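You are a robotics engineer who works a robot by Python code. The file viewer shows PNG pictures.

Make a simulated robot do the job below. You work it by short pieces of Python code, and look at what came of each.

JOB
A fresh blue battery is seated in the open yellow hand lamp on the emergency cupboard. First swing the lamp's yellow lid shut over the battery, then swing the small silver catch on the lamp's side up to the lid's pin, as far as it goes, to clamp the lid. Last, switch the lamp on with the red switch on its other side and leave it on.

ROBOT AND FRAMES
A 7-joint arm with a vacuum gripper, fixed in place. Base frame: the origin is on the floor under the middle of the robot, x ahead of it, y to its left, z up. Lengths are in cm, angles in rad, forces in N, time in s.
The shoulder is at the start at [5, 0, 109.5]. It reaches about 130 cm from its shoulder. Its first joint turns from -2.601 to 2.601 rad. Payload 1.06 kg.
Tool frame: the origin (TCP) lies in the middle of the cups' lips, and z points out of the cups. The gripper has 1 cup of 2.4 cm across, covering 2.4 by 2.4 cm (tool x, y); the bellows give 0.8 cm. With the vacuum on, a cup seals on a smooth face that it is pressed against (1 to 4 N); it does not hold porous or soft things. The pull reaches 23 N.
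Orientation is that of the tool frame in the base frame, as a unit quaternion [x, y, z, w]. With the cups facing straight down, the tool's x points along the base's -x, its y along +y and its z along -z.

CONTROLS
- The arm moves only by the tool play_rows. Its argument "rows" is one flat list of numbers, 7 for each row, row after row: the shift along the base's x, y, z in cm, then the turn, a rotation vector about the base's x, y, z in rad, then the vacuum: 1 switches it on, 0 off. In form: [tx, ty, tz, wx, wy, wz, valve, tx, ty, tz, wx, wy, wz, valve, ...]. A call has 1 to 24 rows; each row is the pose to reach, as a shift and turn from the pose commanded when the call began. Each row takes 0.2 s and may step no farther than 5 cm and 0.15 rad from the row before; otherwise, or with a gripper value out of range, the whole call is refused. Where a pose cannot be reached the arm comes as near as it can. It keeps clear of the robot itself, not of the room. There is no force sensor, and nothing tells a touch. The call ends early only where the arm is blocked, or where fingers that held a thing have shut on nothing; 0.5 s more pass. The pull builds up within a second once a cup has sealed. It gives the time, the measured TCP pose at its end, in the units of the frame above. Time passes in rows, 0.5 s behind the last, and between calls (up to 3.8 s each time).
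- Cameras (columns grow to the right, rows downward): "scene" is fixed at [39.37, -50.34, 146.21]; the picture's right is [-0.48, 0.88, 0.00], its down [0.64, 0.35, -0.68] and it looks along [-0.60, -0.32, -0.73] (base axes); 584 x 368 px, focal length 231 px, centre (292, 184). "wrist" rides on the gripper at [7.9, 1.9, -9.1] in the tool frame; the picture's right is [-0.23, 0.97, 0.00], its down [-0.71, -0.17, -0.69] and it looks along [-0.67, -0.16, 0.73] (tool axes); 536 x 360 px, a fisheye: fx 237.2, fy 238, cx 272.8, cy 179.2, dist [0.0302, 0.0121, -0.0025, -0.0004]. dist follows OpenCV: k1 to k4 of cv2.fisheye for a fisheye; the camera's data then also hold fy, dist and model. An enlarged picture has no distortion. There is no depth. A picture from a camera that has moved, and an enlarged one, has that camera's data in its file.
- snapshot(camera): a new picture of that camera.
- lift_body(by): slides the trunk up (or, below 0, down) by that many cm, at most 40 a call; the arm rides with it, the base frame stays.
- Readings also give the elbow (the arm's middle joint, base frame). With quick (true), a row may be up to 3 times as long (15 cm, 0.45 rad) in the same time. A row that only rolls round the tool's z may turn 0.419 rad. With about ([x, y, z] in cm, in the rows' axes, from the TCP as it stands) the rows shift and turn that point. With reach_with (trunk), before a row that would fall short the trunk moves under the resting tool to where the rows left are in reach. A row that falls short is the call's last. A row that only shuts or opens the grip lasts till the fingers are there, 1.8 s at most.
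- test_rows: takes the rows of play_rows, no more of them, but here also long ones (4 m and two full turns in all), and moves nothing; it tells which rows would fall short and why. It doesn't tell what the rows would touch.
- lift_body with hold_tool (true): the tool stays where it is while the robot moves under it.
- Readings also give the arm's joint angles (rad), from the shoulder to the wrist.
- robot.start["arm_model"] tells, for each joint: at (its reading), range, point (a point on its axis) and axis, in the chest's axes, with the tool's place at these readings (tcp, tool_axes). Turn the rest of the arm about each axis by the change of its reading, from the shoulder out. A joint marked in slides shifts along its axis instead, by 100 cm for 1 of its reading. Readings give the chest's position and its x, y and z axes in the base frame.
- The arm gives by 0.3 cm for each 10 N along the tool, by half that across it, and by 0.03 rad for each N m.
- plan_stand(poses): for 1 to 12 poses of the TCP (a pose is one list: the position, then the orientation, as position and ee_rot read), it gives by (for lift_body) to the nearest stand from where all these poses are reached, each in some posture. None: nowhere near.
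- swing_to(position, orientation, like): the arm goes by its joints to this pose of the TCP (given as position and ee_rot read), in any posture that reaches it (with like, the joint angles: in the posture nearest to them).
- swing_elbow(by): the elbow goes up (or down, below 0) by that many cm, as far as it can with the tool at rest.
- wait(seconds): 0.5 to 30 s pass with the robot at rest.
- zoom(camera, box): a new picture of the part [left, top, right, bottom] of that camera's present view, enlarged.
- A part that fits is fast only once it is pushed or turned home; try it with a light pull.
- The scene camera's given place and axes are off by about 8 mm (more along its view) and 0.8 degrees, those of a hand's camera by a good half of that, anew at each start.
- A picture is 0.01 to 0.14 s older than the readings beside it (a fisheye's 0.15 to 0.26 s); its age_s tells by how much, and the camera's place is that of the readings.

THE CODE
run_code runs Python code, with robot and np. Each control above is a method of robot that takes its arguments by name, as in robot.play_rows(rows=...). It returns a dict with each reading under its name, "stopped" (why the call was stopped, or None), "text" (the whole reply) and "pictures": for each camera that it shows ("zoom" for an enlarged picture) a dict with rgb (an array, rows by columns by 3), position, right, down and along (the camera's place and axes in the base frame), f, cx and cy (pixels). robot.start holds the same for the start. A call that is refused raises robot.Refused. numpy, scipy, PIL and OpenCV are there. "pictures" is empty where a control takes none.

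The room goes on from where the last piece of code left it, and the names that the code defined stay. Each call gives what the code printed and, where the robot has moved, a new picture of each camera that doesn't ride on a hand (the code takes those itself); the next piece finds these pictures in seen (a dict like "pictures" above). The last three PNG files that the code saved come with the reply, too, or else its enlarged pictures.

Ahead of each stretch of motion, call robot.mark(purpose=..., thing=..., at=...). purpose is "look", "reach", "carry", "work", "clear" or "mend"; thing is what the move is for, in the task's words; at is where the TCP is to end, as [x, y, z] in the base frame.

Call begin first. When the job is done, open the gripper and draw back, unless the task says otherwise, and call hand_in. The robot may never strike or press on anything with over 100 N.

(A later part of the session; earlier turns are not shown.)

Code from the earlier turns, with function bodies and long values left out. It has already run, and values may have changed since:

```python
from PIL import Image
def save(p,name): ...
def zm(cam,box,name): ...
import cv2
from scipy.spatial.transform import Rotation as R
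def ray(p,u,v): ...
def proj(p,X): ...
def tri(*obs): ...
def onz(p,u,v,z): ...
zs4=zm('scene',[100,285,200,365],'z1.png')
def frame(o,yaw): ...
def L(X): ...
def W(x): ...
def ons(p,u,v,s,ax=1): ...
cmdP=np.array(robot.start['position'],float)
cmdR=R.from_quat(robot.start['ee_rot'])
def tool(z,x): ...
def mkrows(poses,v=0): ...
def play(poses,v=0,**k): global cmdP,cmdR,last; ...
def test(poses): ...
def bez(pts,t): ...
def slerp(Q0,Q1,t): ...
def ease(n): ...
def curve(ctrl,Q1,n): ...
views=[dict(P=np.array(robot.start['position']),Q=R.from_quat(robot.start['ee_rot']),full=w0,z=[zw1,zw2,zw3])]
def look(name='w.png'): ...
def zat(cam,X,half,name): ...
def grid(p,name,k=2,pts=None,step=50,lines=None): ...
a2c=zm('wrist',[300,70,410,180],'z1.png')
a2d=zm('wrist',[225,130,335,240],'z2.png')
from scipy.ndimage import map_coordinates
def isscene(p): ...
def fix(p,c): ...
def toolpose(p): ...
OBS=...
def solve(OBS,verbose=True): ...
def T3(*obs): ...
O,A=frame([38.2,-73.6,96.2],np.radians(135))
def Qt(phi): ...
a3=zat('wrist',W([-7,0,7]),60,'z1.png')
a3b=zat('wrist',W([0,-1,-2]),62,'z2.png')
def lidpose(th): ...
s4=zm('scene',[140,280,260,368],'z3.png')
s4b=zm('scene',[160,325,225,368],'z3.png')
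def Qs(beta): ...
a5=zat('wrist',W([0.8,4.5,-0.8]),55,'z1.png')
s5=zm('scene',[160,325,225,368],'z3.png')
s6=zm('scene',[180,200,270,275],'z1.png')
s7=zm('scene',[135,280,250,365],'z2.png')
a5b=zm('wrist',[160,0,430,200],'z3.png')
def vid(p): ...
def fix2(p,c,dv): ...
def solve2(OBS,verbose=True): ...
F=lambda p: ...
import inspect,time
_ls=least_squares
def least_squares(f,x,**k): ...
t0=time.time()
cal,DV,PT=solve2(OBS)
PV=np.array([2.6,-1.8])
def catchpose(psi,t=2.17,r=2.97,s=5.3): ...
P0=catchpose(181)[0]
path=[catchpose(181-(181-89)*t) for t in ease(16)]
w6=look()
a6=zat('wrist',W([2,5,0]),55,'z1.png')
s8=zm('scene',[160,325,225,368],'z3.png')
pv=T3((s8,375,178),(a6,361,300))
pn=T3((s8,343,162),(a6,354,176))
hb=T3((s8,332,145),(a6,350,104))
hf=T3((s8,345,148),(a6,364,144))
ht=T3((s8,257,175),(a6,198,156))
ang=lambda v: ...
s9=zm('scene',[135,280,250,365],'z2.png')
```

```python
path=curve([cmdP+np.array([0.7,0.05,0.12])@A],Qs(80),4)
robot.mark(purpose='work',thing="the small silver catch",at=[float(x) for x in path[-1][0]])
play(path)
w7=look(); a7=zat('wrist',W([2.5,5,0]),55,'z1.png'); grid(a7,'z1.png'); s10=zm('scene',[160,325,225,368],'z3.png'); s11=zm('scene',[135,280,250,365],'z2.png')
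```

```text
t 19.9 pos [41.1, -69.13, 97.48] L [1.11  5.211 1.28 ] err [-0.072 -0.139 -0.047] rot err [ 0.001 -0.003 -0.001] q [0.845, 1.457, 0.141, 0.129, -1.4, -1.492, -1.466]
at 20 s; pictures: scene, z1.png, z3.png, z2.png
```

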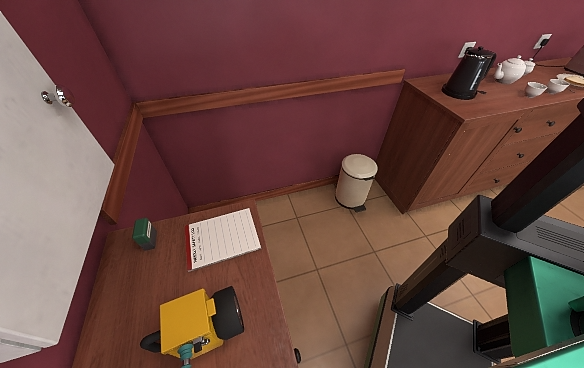

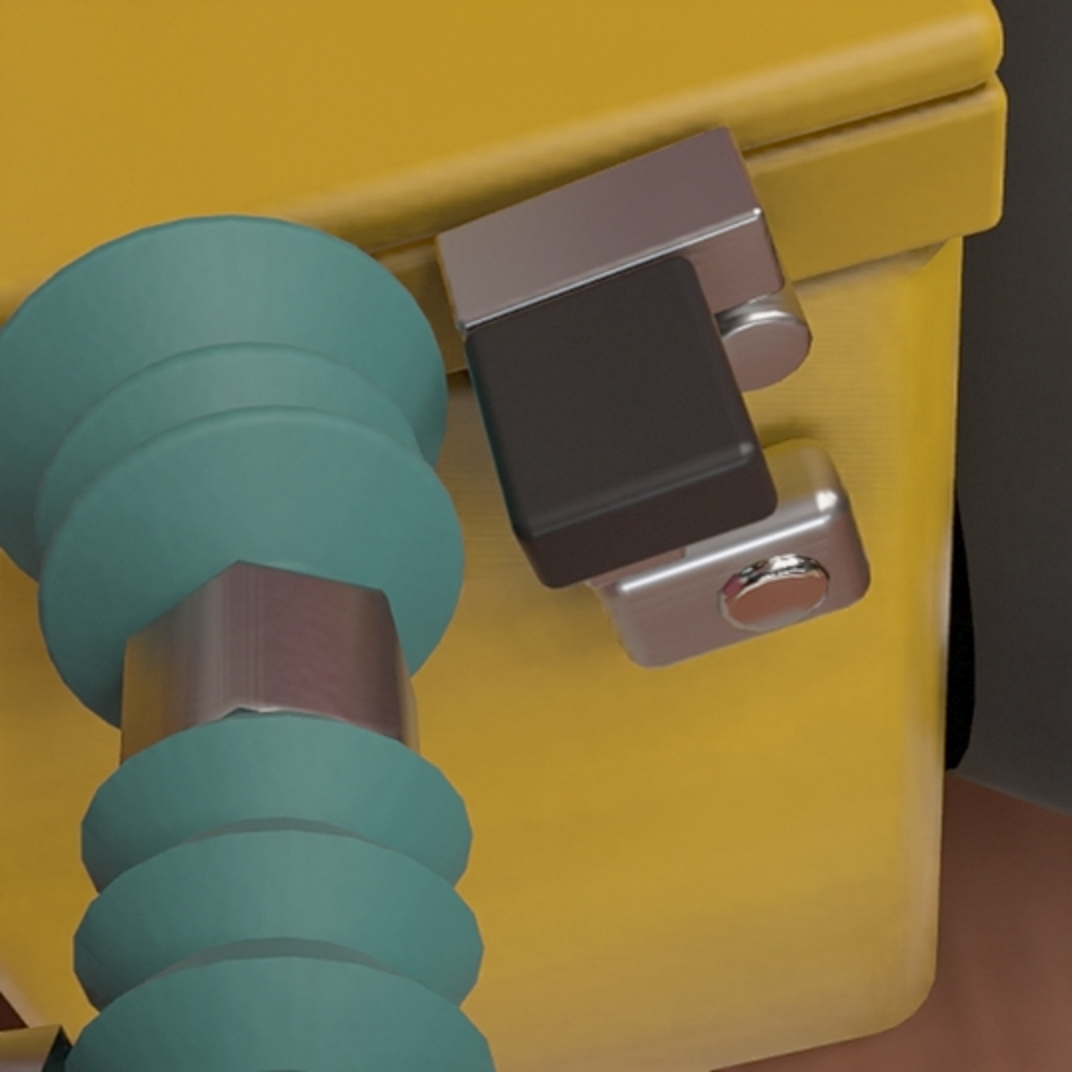

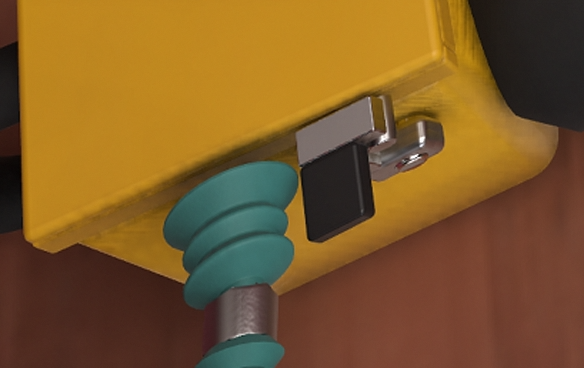

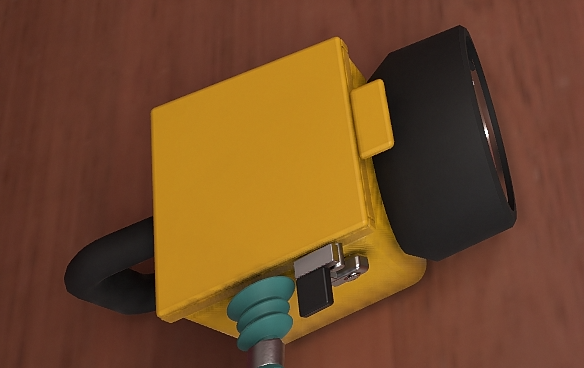

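```python
O0,A0=O.copy(),A.copy()
# rigid motion of the lamp from the scene pictures
def lampfit(p,pts,ref=[(150,93,1.4),(337,39,1.4),(349,238,1.4),(134,307,1.4),(376,87,1.4),(381,158,1.4)]):
    X0=np.array([onz(F(s7),u,v,O0[2]+z) for u,v,z in ref])[:,:2]; X1=np.array([onz(F(p),u,v,O0[2]+r[2]) for (u,v),r in zip(pts,ref)])[:,:2]
    a=X0-X0.mean(0);b=X1-X1.mean(0); th=np.arctan2((a[:,0]*b[:,1]-a[:,1]*b[:,0]).sum(),(a*b).sum()); Rm=np.array([[np.cos(th),-np.sin(th)],[np.sin(th),np.cos(th)]])
    o=X1.mean(0)+Rm@(O0[:2]-X0.mean(0)); print('turn',np.degrees(th),'shift',o-O0[:2],'res',np.abs(a@Rm.T-b).max()); return frame([o[0],o[1],O0[2]],np.radians(135)+th)
fr9=lampfit(s9,[(151,95),(338,39),(352,238),(138,309),(378,86),(384,157)])
fr11=lampfit(s11,[(151,108),(339,36),(367,232),(157,319),(383,78),(394,147)])
def ortho(p,fr,s,fr_=(0.3,4.5),zr=(-2.8,2),k=130):
    o,a=fr; fs=np.arange(*fr_,1/k); zs=np.arange(zr[1],zr[0],-1/k); FF,ZZ=np.meshgrid(fs,zs)
    X=o+np.stack([FF.ravel(),np.full(FF.size,s),ZZ.ravel()],1)@a; uv=proj(F(p),X).astype(np.float32)
    im=cv2.remap(p['rgb'],uv[:,0].reshape(FF.shape),uv[:,1].reshape(FF.shape),cv2.INTER_CUBIC); return ((im/255.)**0.6*255).astype(np.uint8)
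Image.fromarray(np.hstack([ortho(a5,(O0,A0),4.97),ortho(a6,fr9,4.97),ortho(a7,fr11,4.97)])).save('z1.png')
Image.fromarray(np.hstack([ortho(a5,(O0,A0),4.12),ortho(a6,fr9,4.12),ortho(a7,fr11,4.12)])).save('z2.png')
def shift(p,q,box):
    l,t,r,b=box; a=p['rgb'][t:b,l:r].mean(2).astype(np.float32); c=q['rgb'][t:b,l:r].mean(2).astype(np.float32)
    cc,M=cv2.findTransformECC(a,c,np.eye(2,3,dtype=np.float32),cv2.MOTION_TRANSLATION); return M[:,2],cc
print('pressed->free pin',shift(s4b,s5,(312,105,356,135)),'lid corner',shift(s4b,s5,(380,40,425,95)),'knob',shift(s4b,s5,(190,170,250,315)))
a7b=zm('wrist',[305,140,350,185],'z3.png'); grid(a7b,'z3.png')
```

```text
turn 0.648332302310413 shift [-0.023  0.113] res 0.03301995208193742
turn 5.261988562272497 shift [-0.109  0.523] res 0.15119428997437578
pressed->free pin (array([-1.045, -3.924], dtype=float32), 0.932833200272162) lid corner (array([-1.128, -5.605], dtype=float32), 0.7149502418838045) knob (array([-0.193, -0.321], dtype=float32), 0.8632329568565775)
at 20 s; pictures: z1.png, z2.png, z3.png
```

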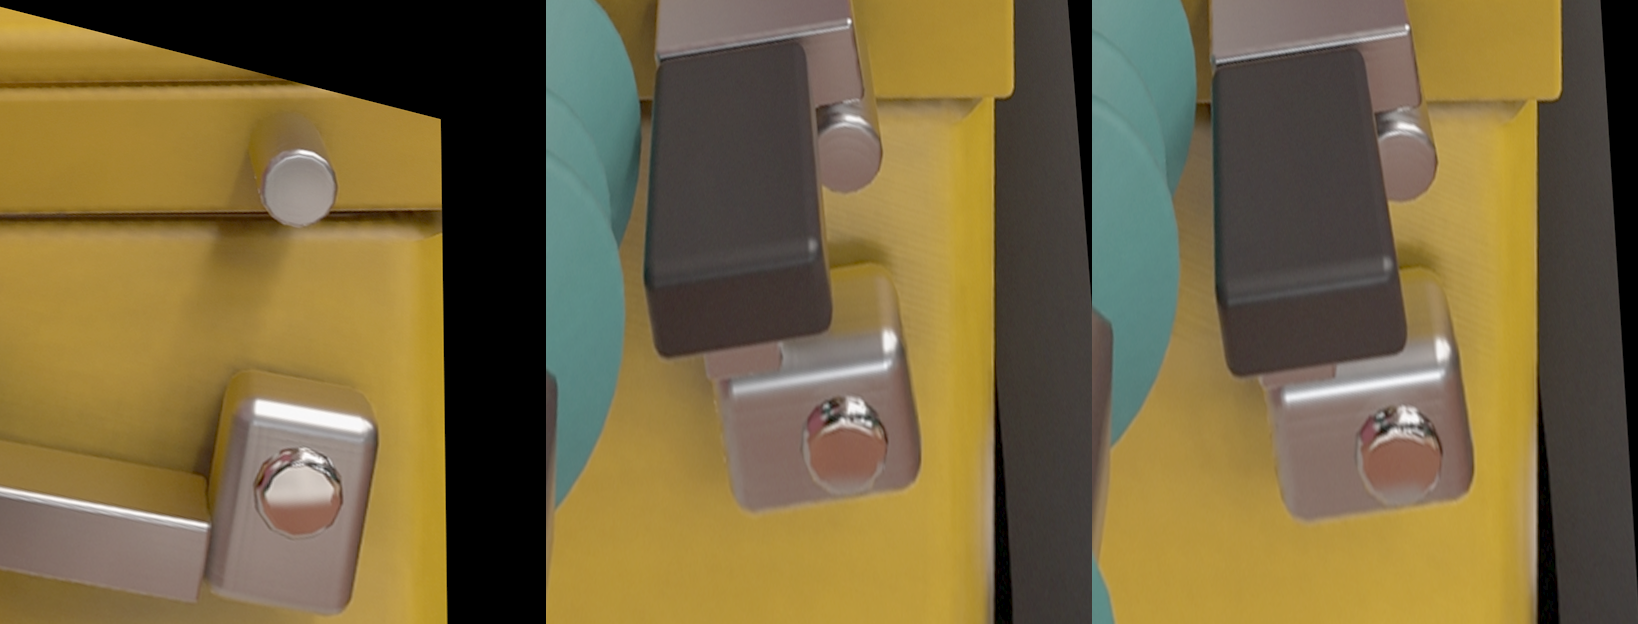

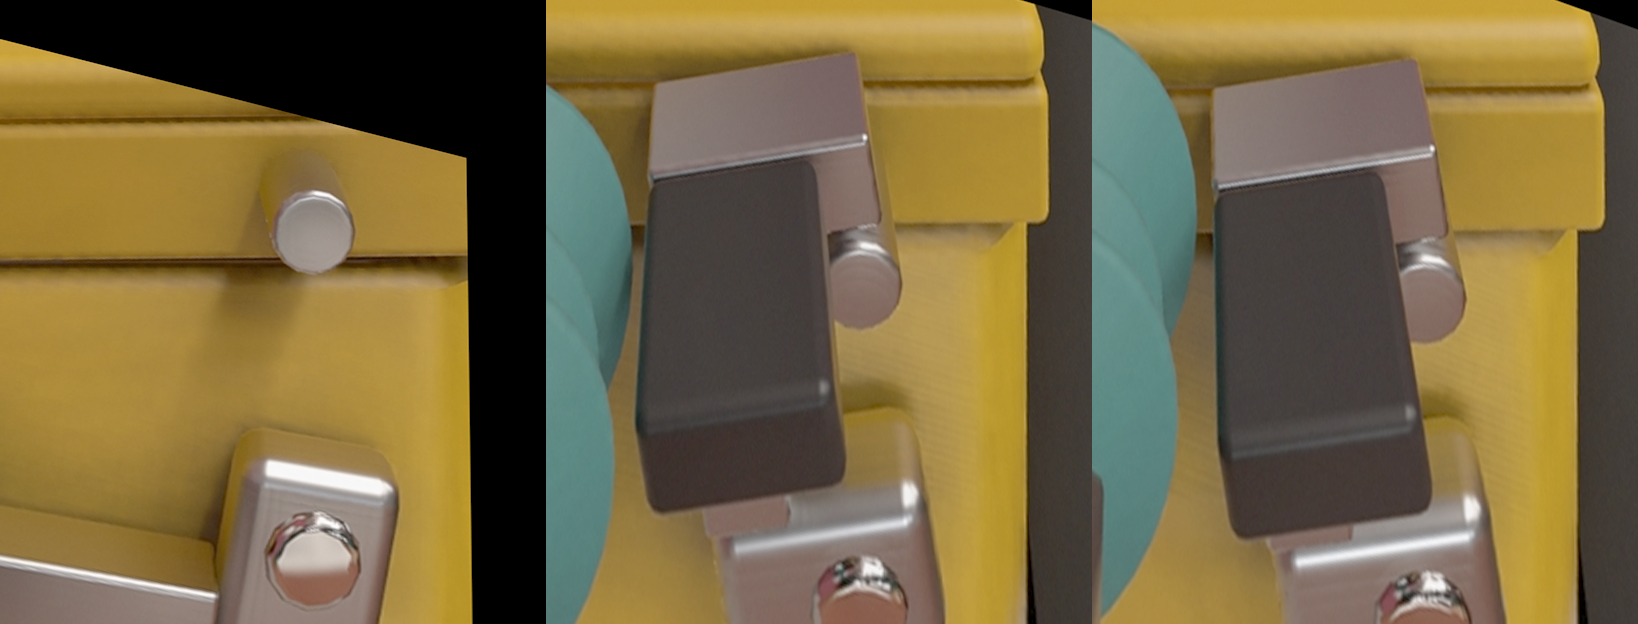

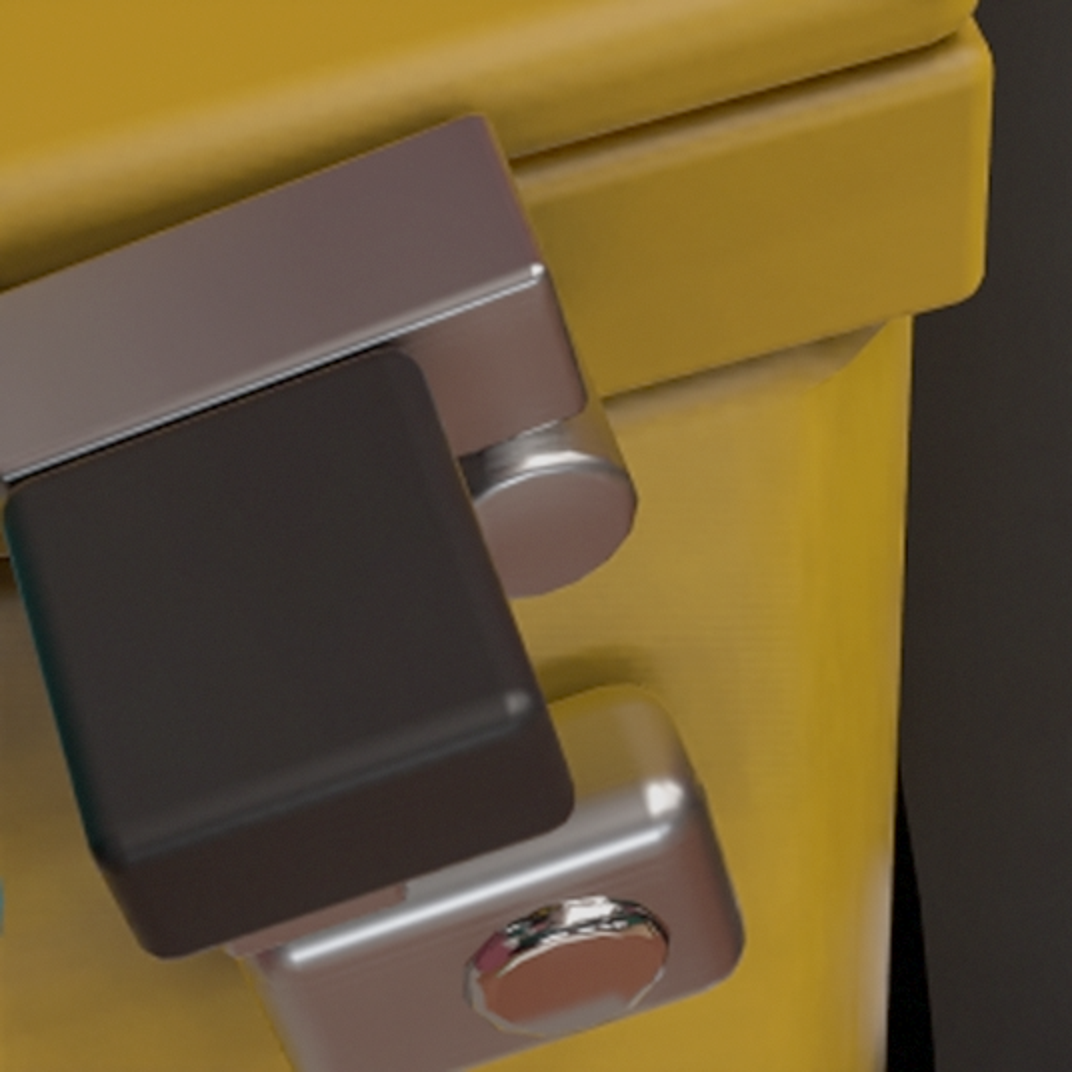

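```python
im=ortho(a5b,(O0,A0),4.1,(-4.6,4.6),(-1,1.8),120); im2=ortho(a5,(O0,A0),4.1,(-4.6,4.6),(-1,1.8),120)
a7c=zm('wrist',[180,90,380,240],'z3.png'); views[-1]['z']+=[a7b,a7c]
im3=ortho(a7c,fr11,4.1,(-4.6,4.6),(-1,1.8),120)
Image.fromarray(np.vstack([im,im2,im3])).save('z1.png')
st=ortho(a5,(O0,A0),4.1,(-3,4.2),(-0.5,0.5),150); st2=ortho(a5b,(O0,A0),4.1,(-4.2,3),(-0.5,0.5),150)
Image.fromarray(np.vstack([st,st2[:,:st.shape[1]]])).resize((1080,1000),Image.BICUBIC).save('z2.png')
# pad level in the open lid
for n,obs in dict(padA=[(zs4,241,152),(a3,467,92)],padB=[(zs4,234,207),(a3,448,221)],plateR=[(zs4,219,281),(a3,417,360)],hL=[(zs4,348.5,87.5),(a2c,72,262),(a3b,227,357)]).items(): print(n,T3(*obs))
for p,nm,uv in((a2d,'free',(255,72)),(a6,'a6',(92,124)),(a7,'a7',(116,107.5))):
    print(nm,(uv[0]-p['cx'])/p['f'],(uv[1]-p['cy'])/p['f'])
for p,nm,uv in((a2d,'free',(373.5,168)),(a6,'a6',(199,220)),(a7,'a7',(223.5,200))):
    print(nm,(uv[0]-p['cx'])/p['f'],(uv[1]-p['cy'])/p['f'])
```

```text
padA (array([-5.826, -0.814,  4.799]), [0.01, 0.01])
padB (array([-5.826,  1.037,  4.787]), [0.0, 0.0])
plateR (array([-5.9  ,  3.378,  5.027]), [0.0, 0.0])
hL (array([-4.014, -3.929,  0.066]), [0.02, 0.02, 0.04])
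free 0.02101859337105902 -0.14964519895805264
a6 -0.001191895113230033 -0.137434674979371
a7 -0.0017346845613074096 -0.13822696977996896
free 0.12745890595526813 -0.06341507230755411
a6 0.09691024112954982 -0.04941780507930684
a7 0.09641194193371679 -0.05377522140052952
at 20 s; pictures: z3.png, z1.png, z2.png
```

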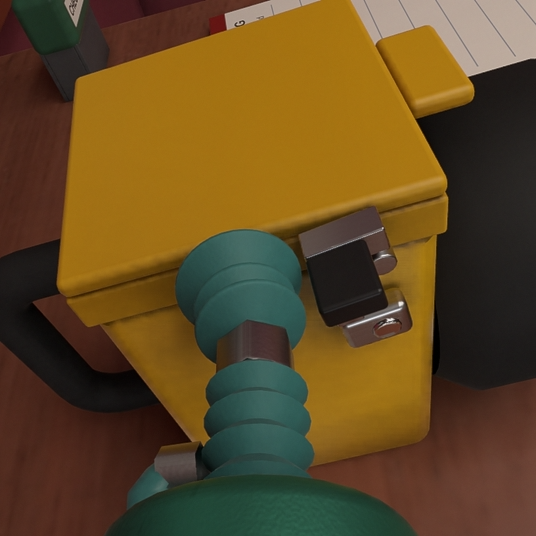

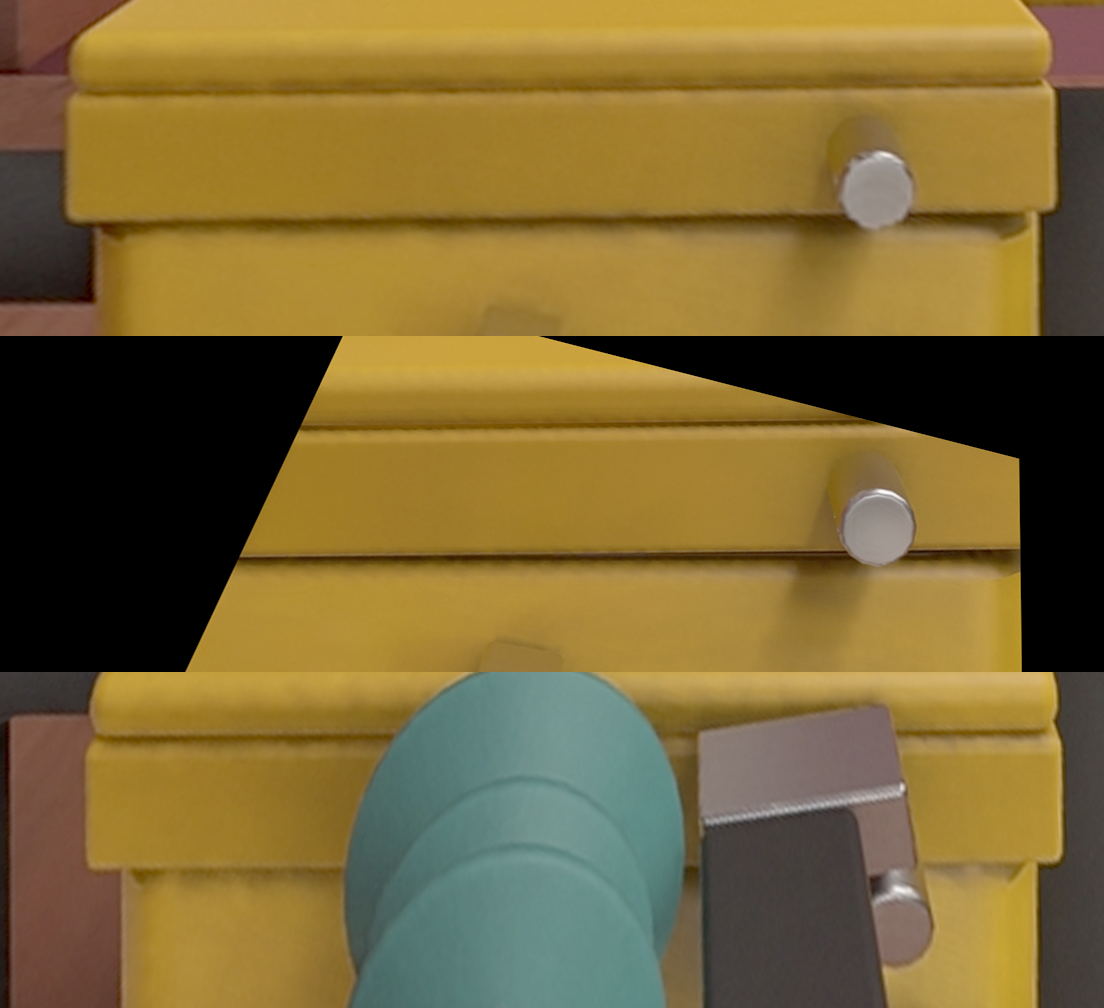

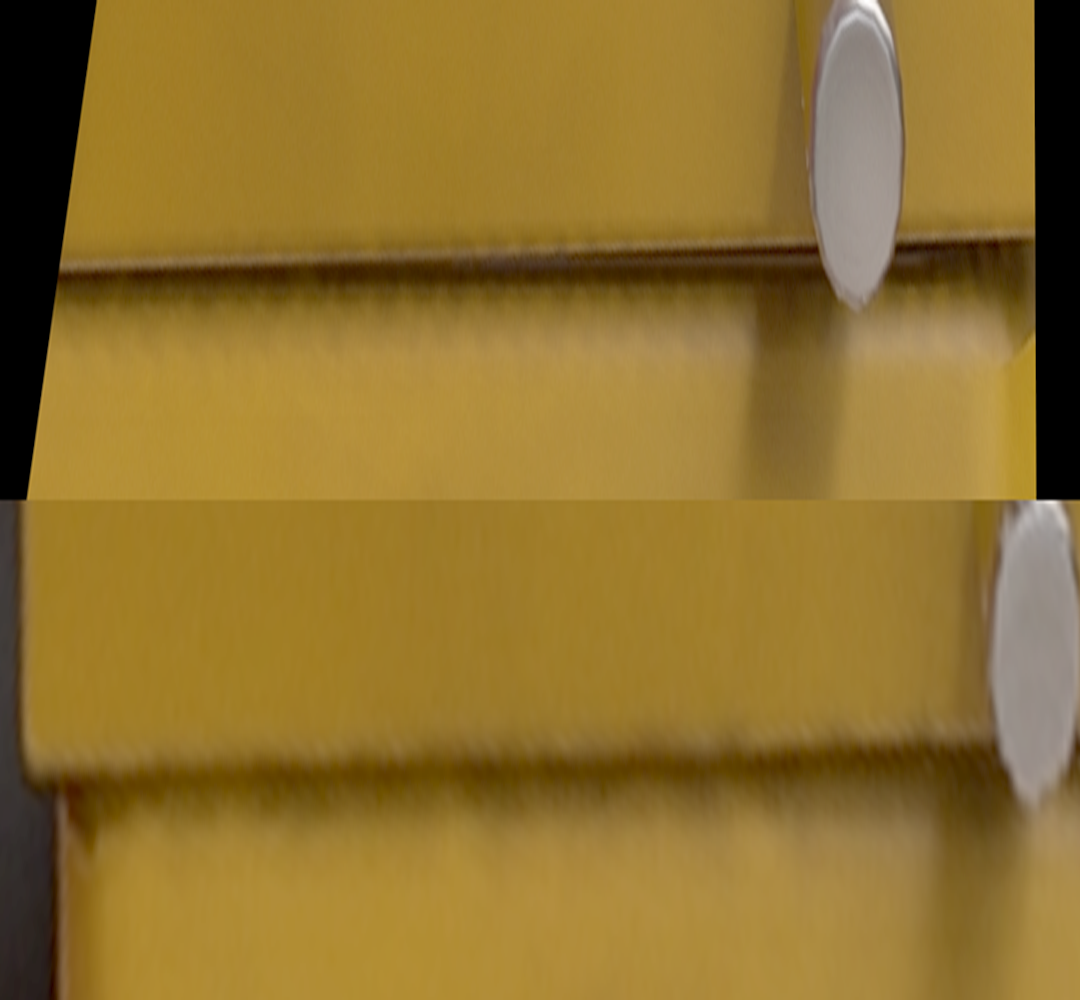

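```python
def crop(p,box,k=7):
    return np.array(Image.fromarray(p['rgb']).crop(box).resize(((box[2]-box[0])*k,(box[3]-box[1])*k),Image.BICUBIC))
box=(310,60,430,200)
Image.fromarray(np.hstack([crop(s4b,box,5),crop(s5,box,5),crop(s8,box,5)])).save('z1.png')
def prof(p,p0,p1,w=6):
    p0=np.array(p0,float);p1=np.array(p1,float); d=p1-p0; n=np.array([-d[1],d[0]])/np.linalg.norm(d); ts=np.linspace(0,1,int(np.linalg.norm(d)*10)+1)
    g=p['rgb'].astype(float); g=g[...,0]-g[...,2]
    v=np.mean([map_coordinates(g,[(p0[1]+ts*d[1]+o*n[1]),(p0[0]+ts*d[0]+o*n[0])],order=1) for o in range(-w,w+1)],0)
    mid=(v[:15].mean()+v[-15:].mean())/2; return ts[np.argmin(np.abs(v-mid))]*np.linalg.norm(d)
for p in (s4b,s5):
    print('pin right',prof(p,(344,125),(355,125)),'pin left',prof(p,(314,135),(326,135)),'pin base',prof(p,(339,106),(339,118),4),'block right',prof(p,(392,165),(405,165),4),'hook left',prof(p,(193,200),(205,200)))
print([ (prof(p,(340,142),(354,142),5),prof(p,(335,150),(335,165),3)) for p in (s4,)])
```

```text
pin right 5.1 pin left 7.4 pin base 5.5 block right 5.800000000000001 hook left 4.800000000000001
pin right 4.699999999999999 pin left 7.1 pin base 4.800000000000001 block right 5.7 hook left 4.800000000000001
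[(np.float64(6.199999999999999), np.float64(6.1000000000000005))]
at 20 s; pictures: z1.png
```

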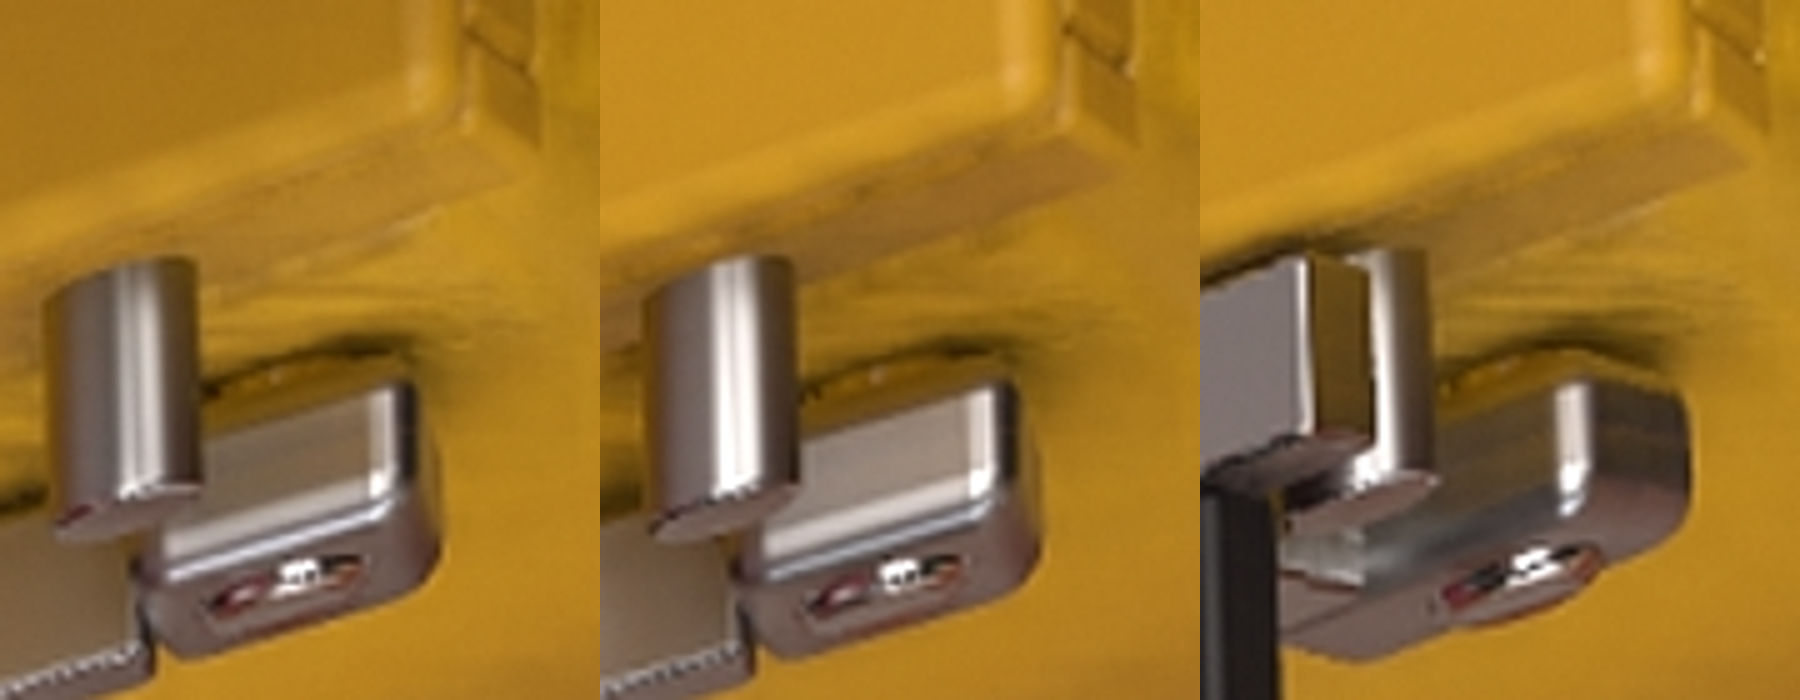

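```python
O,A=fr11
def Qr(beta,roll,yaw=0):
    "roll>0: counter-clockwise seen from above when the cup faces down"
    return R.from_rotvec([0,0,yaw])*Qs(beta)*R.from_rotvec([0,0,-roll])
def ease2(n,k=0.35):
    t=np.arange(1,n+1)/n; return (1-k)*t+k*(1-np.cos(np.pi*t))/2
y0=-np.radians(5.26)
print(L(cmdP),(Qr(80,0,y0)*cmdR.inv()).magnitude())
ctrl=[cmdP,W([-0.7,5.9,4]),W([2.7,5.0,5.0]),W([2.7,4.75,2.4])]
path=[(bez(ctrl,t),Qr(80-73*t,-2.3*t,y0*(1-t))) for t in ease2(22)]
pr=cmdR
for P,Q in path[::1]:
    M=A@Q.as_matrix(); l=L(P); bx=np.array([l+M@[x,y,-h] for x in(-5.3,-2) for y in(-2.6,1.8) for h in(4.6,10)])
    print(l,'box minz',bx[:,2].min().round(1),'mins',bx[:,1].min().round(1),'wrist',l-19.3*M[:,2],round((Q*pr.inv()).magnitude(),3)); pr=Q
test(path)
```

```text
[0.269 5.103 1.327] 3.470695903608935e-05
[0.19  5.173 1.574] box minz -2.7 mins 9.8 wrist [-1.485 23.957  5.681] 0.082
[0.131 5.24  1.835] box minz -2.3 mins 9.8 wrist [-1.466 23.828  6.776] 0.091
[0.099 5.3   2.108] box minz -1.8 mins 9.8 wrist [-1.411 23.632  7.952] 0.1
[0.1   5.351 2.385] box minz -1.2 mins 9.8 wrist [-1.315 23.355  9.193] 0.108
[0.137 5.39  2.659] box minz -0.6 mins 9.6 wrist [-1.173 22.986 10.48 ] 0.116
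[0.214 5.415 2.924] box minz 0.2 mins 9.4 wrist [-0.985 22.516 11.791] 0.123
[0.331 5.425 3.171] box minz 1.0 mins 9.1 wrist [-0.751 21.939 13.101] 0.128
[0.486 5.42  3.392] box minz 1.9 mins 8.8 wrist [-0.477 21.254 14.386] 0.133
[0.674 5.4   3.582] box minz 2.8 mins 8.3 wrist [-0.168 20.462 15.619] 0.137
[0.888 5.365 3.733] box minz 3.7 mins 7.8 wrist [ 0.165 19.571 16.778] 0.139
[1.121 5.319 3.841] box minz 4.6 mins 7.2 wrist [ 0.511 18.59  17.841] 0.14
[1.362 5.264 3.902] box minz 5.4 mins 6.6 wrist [ 0.86  17.536 18.789] 0.14
[1.602 5.202 3.914] box minz 6.1 mins 6.0 wrist [ 1.199 16.426 19.609] 0.138
[1.832 5.136 3.878] box minz 6.7 mins 5.4 wrist [ 1.516 15.28  20.294] 0.136
[2.043 5.071 3.795] box minz 7.1 mins 4.5 wrist [ 1.804 14.118 20.841] 0.132
[2.228 5.007 3.67 ] box minz 7.3 mins 3.6 wrist [ 2.055 12.963 21.253] 0.127
[2.384 4.947 3.507] box minz 7.4 mins 2.8 wrist [ 2.263 11.833 21.537] 0.121
[2.507 4.894 3.314] box minz 7.4 mins 2.0 wrist [ 2.428 10.747 21.705] 0.114
[2.598 4.847 3.099] box minz 7.4 mins 1.3 wrist [ 2.551  9.72  21.774] 0.106
[2.658 4.807 2.869] box minz 7.3 mins 0.8 wrist [ 2.634  8.764 21.759] 0.098
[2.69  4.775 2.634] box minz 7.1 mins 0.3 wrist [ 2.681  7.89  21.681] 0.089
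[2.7  4.75 2.4 ] box minz 7.0 mins -0.1 wrist [ 2.7    7.102 21.556] 0.08
every row is in reach
at 20 s; pictures: scene
```

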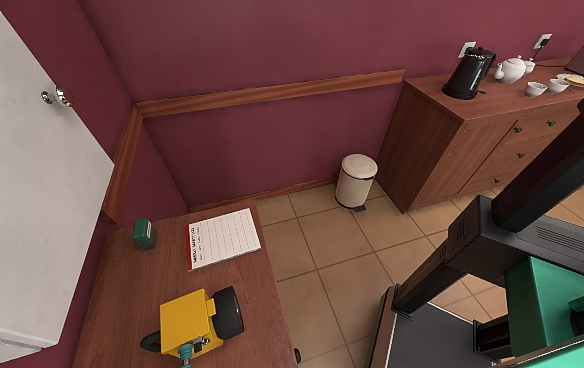

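```python
ctrl=[cmdP,W([-2.0,5.9,3.4]),W([2.7,5.0,5.0]),W([2.7,4.75,2.4])]
path=[(bez(ctrl,t),Qr(80-73*t,-2.3*t,y0*(1-t))) for t in ease2(21)]
robot.mark(purpose='reach',thing="the small silver catch",at=[float(x) for x in W([2.7,4.65,1.5])])
play(path)
w8=look(); a8=zat('wrist',W([2.7,4.5,0.3]),65,'z1.png'); grid(a8,'z1.png'); s12=zm('scene',[135,280,250,365],'z2.png')
```

```text
t 24.5 pos [38.95, -67.8, 98.56] L [2.713 4.607 2.36 ] err [ 0.013 -0.143 -0.04 ] rot err [-0.002  0.004 -0.002] q [1.077, 1.681, 0.143, 0.131, -0.117, -1.635, 0.339]
at 24 s; pictures: scene, w.png, z1.png, z2.png
```

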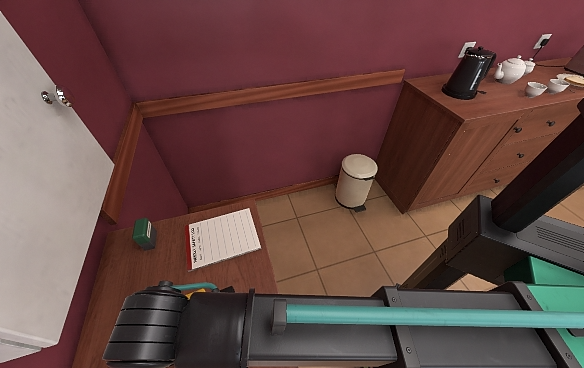

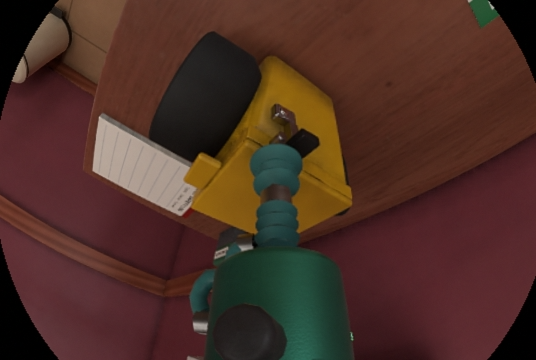

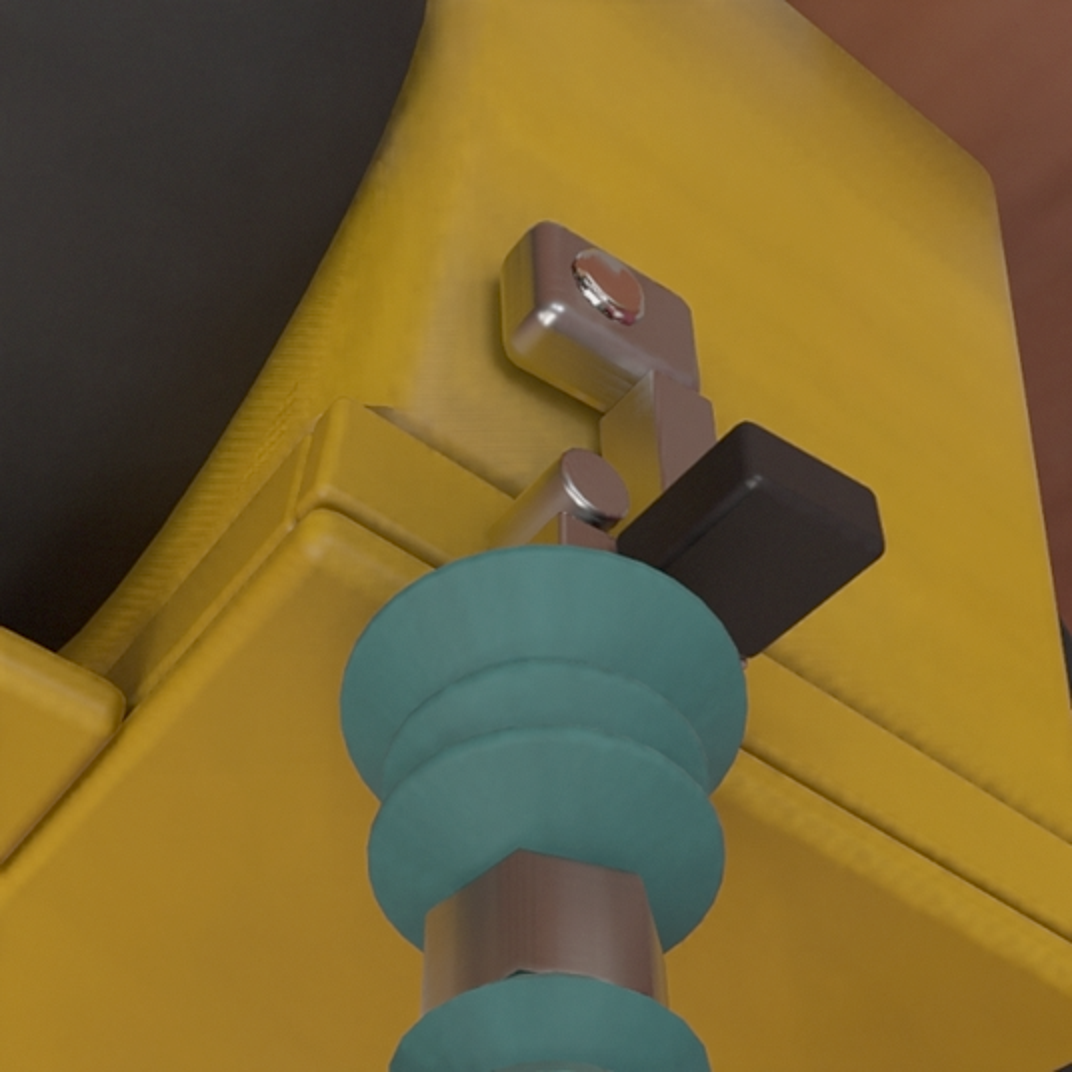

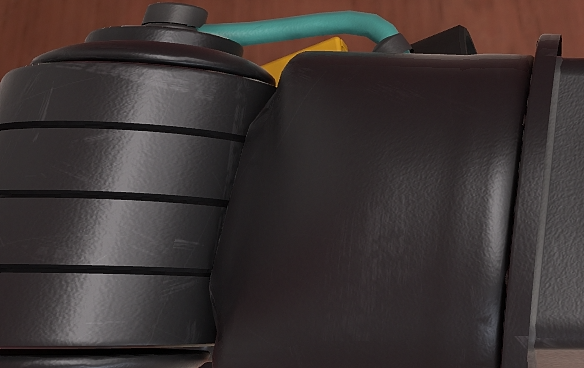

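```python
print('pivot',T3((a8,304,142),(a7,388,297),(s10,413,163)))
print('pin',T3((a8,297.5,241.5),(a7,381,177),(s10,383,145)))
print('knob top front tip',T3((a8,377,241),(a7,373,224),(s10,365,209)))
print('knob top back tip',T3((a8,442,274),(a7,259,269),(s10,308,238)))
print('hook low front',T3((a8,281,257),(a7,391,143)))
print('lid corner',T3((a8,157,272),(a7,494,10),(s10,441,57)))
print('lid low corner',T3((a8,170,199),(a7,500,112),(s10,458,70)))
print(ons(F(a8),304,142,-1.8,2),ons(F(a8),297.5,241.5,0.58,2), L(toolpose(w8)[0]))
```

```text
pivot (array([ 2.712,  4.992, -1.6  ]), [0.05, 0.07, 0.03])
pin (array([2.707, 5.013, 0.739]), [0.03, 0.03, 0.03])
knob top front tip (array([2.358, 6.18 , 1.575]), [0.01, 0.03, 0.04])
knob top back tip (array([1.244, 6.179, 1.371]), [0.05, 0.01, 0.03])
hook low front (array([2.867, 4.825, 0.999]), [0.02, 0.02])
lid corner (array([4.21 , 4.105, 1.643]), [0.06, 0.1, 0.05])
lid low corner (array([4.264, 4.124, 0.179]), [0.06, 0.05, 0.03])
[ 2.683  4.918 -1.8  ] [2.674 4.912 0.58 ] [2.706 4.551 2.476]
at 24 s; pictures: none, as the robot has not moved
```

```python
Pp=cmdP+np.array([0.1,-0.05,-1.62])@A
robot.mark(purpose='work',thing="the small silver catch",at=[float(x) for x in Pp])
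play(curve([cmdP+np.array([0.12,0.1,-0.8])@A,Pp],cmdR,4))
w9=look(); a9=zat('wrist',W([2.7,4.5,0.3]),65,'z1.png'); grid(a9,'z1.png')
```

```text
t 25.6 pos [38.98, -67.57, 97.11] L [2.837 4.803 0.91 ] err [0.037 0.103 0.13 ] rot err [-0.002  0.004 -0.002] q [1.077, 1.662, 0.141, 0.129, -0.117, -1.614, 0.34]
at 26 s; pictures: scene, w.png, z1.png
```

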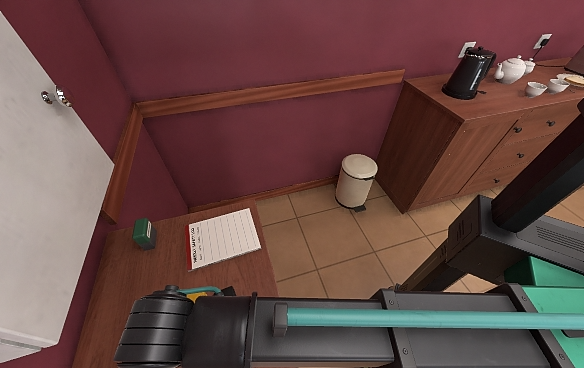

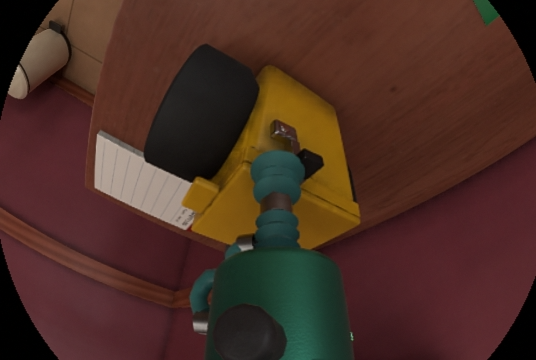

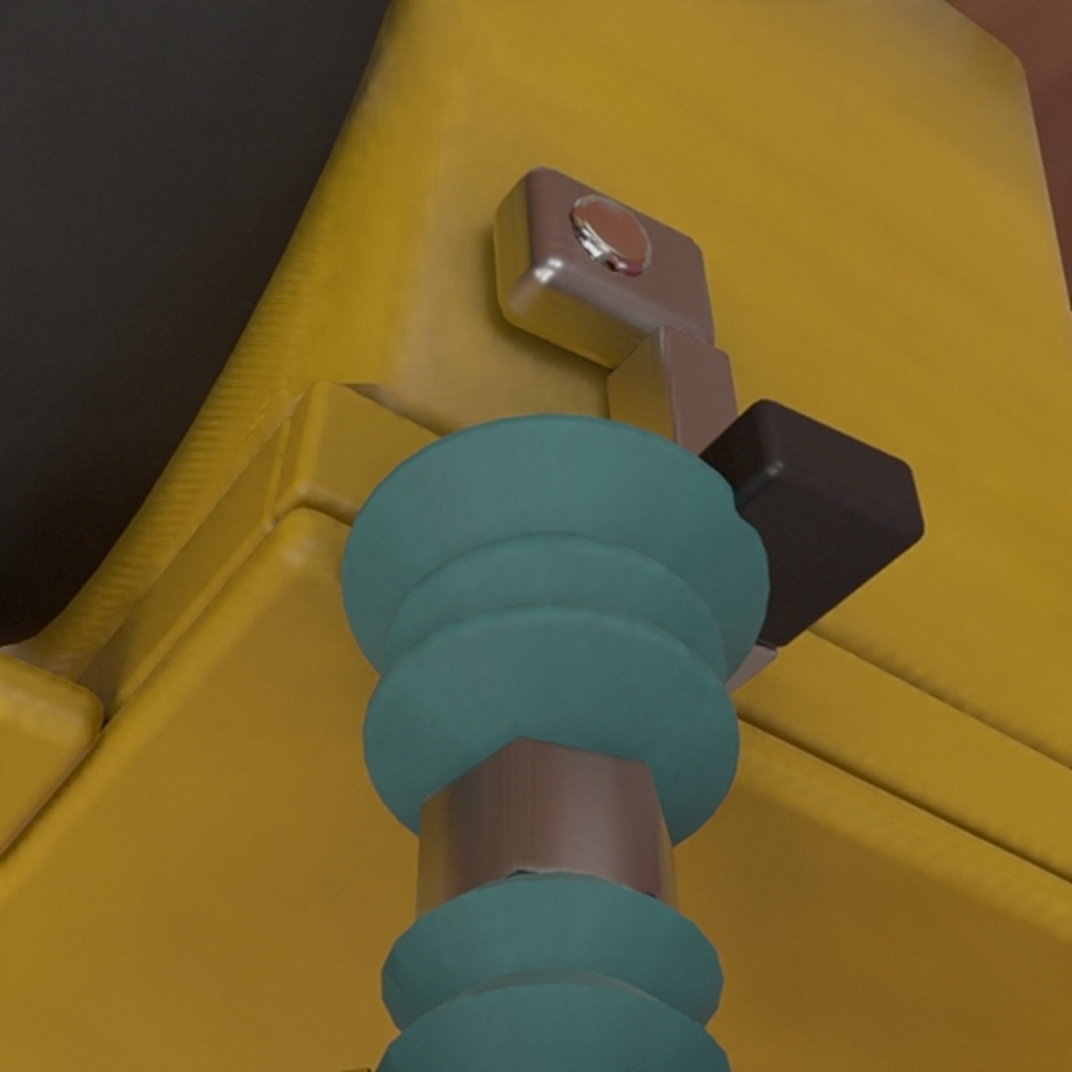

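```python
def hexh(p,u,v):
    T,M=toolpose(p); o,d=ray(fix(p,cal),u,v); o=M.T@(o-T); d=M.T@d; return -(o+d*(0.7-o[0])/d[0])[2]
print('compress',hexh(a9,260,369)-hexh(a8,261,425))
def cang(p,pv,kn,lc=None):
    a=ons(F(p),*pv,-1.65,2); b=ons(F(p),*kn,1.55,2); c=ons(F(p),*lc,1.6,2) if lc else None; print('pivot',a,'knob',b,'d',b-a,'lid corner',c)
cang(a8,(304,142),(377,241),(157,272)); cang(a9,(306,117),(387,234),(148,277))
E=W([2.8,3.9,1.6]); Pc,Qc=cmdP.copy(),cmdR
path=[(E+R.from_rotvec([0,0,0.6*t]).apply(Pc-E)+np.array([0,0.1*t,-0.1*t])@A,Qr(7,-2.3+0.6*t)) for t in ease(8)]
robot.mark(purpose='work',thing="the small silver catch",at=[float(x) for x in path[-1][0]])
play(path)
w10=look(); a10=zat('wrist',W([2.7,4.5,0.3]),65,'z1.png'); grid(a10,'z1.png')
```

```text
compress 0.43254108538442537
pivot [ 2.735  4.999 -1.65 ] knob [2.336 6.149 1.55 ] d [-0.398  1.15   3.2  ] lid corner [4.245 4.122 1.6  ]
pivot [ 2.816  5.042 -1.65 ] knob [2.548 6.336 1.55 ] d [-0.268  1.294  3.2  ] lid corner [4.27  4.195 1.6  ]
t 27.6 pos [38.71, -67.24, 97.02] L [3.256 4.884 0.82 ] err [0.004 0.224 0.14 ] rot err [-0.004  0.002  0.002] q [1.079, 1.662, 0.14, 0.127, -0.117, -1.613, -0.265]
at 28 s; pictures: scene, w.png, z1.png
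```

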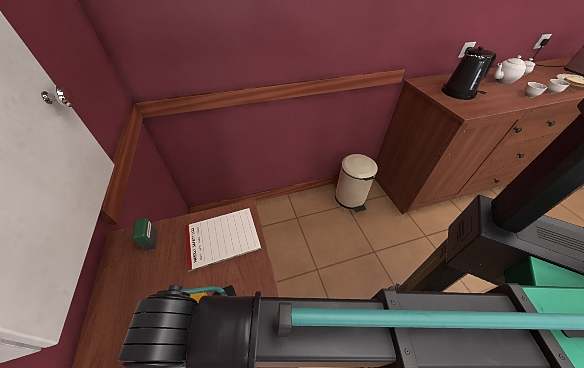

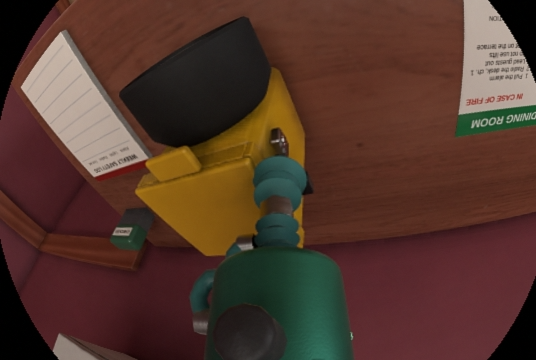

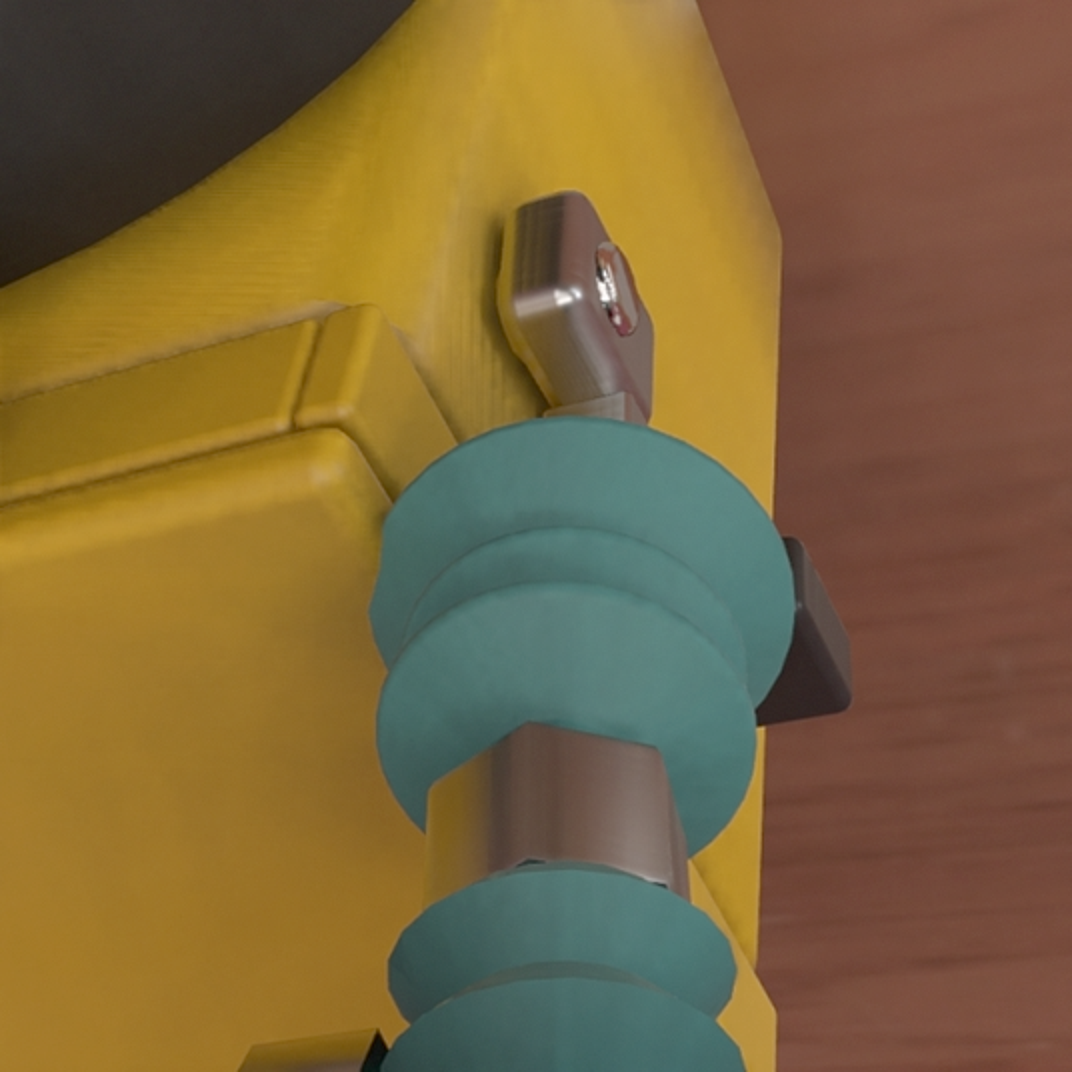

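```python
cang(a10,(310,143.5),(400,301.5),(161,236)); print('compress',hexh(a10,264,361)-hexh(a8,261,425))
print('back tips'); cang(a8,(304,142),(442,274)); cang(a9,(306,117),(462,266)); cang(a10,(310,143.5),(425,352))
a10b=zm('wrist',[120,90,330,270],'z2.png'); views[-1]['z'].append(a10b)
def box_lines(x,y,z,T=lambda p:p):
    c=np.array([[i,j,k] for i in x for j in y for k in z]); c=np.array([W(T(p)) for p in c])
    return [c[[i,j]] for i in range(8) for j in range(i) if bin(i^j).count('1')==1]
def catch_lines(psi,pv=(2.72,-1.62)):
    a=np.radians(psi); T=lambda p:np.array([pv[0]+p[0]*np.cos(a)-p[2]*np.sin(a),p[1],pv[1]+p[0]*np.sin(a)+p[2]*np.cos(a)])
    return box_lines((2.65,3.25),(4.9,6.3),(-0.2,1.0),T)+box_lines((-.6,.6),(4.1,4.9),(-0.6,1.0),T)
grid(a10b,'z2.png',lines=[proj(F(a10b),l) for l in catch_lines(98.5)+box_lines((-4,4.25),(-4.1,4.1),(0.15,1.65))])
```

```text
pivot [ 2.769  4.759 -1.65 ] knob [2.517 6.04  1.55 ] d [-0.251  1.281  3.2  ] lid corner [4.219 3.782 1.6  ]
compress 0.6046940493605009
back tips
pivot [ 2.735  4.999 -1.65 ] knob [1.372 6.238 1.55 ] d [-1.362  1.239  3.2  ] lid corner None
pivot [ 2.816  5.042 -1.65 ] knob [1.598 6.468 1.55 ] d [-1.218  1.425  3.2  ] lid corner None
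pivot [ 2.769  4.759 -1.65 ] knob [1.598 6.103 1.55 ] d [-1.17   1.343  3.2  ] lid corner None
at 28 s; pictures: z2.png
```

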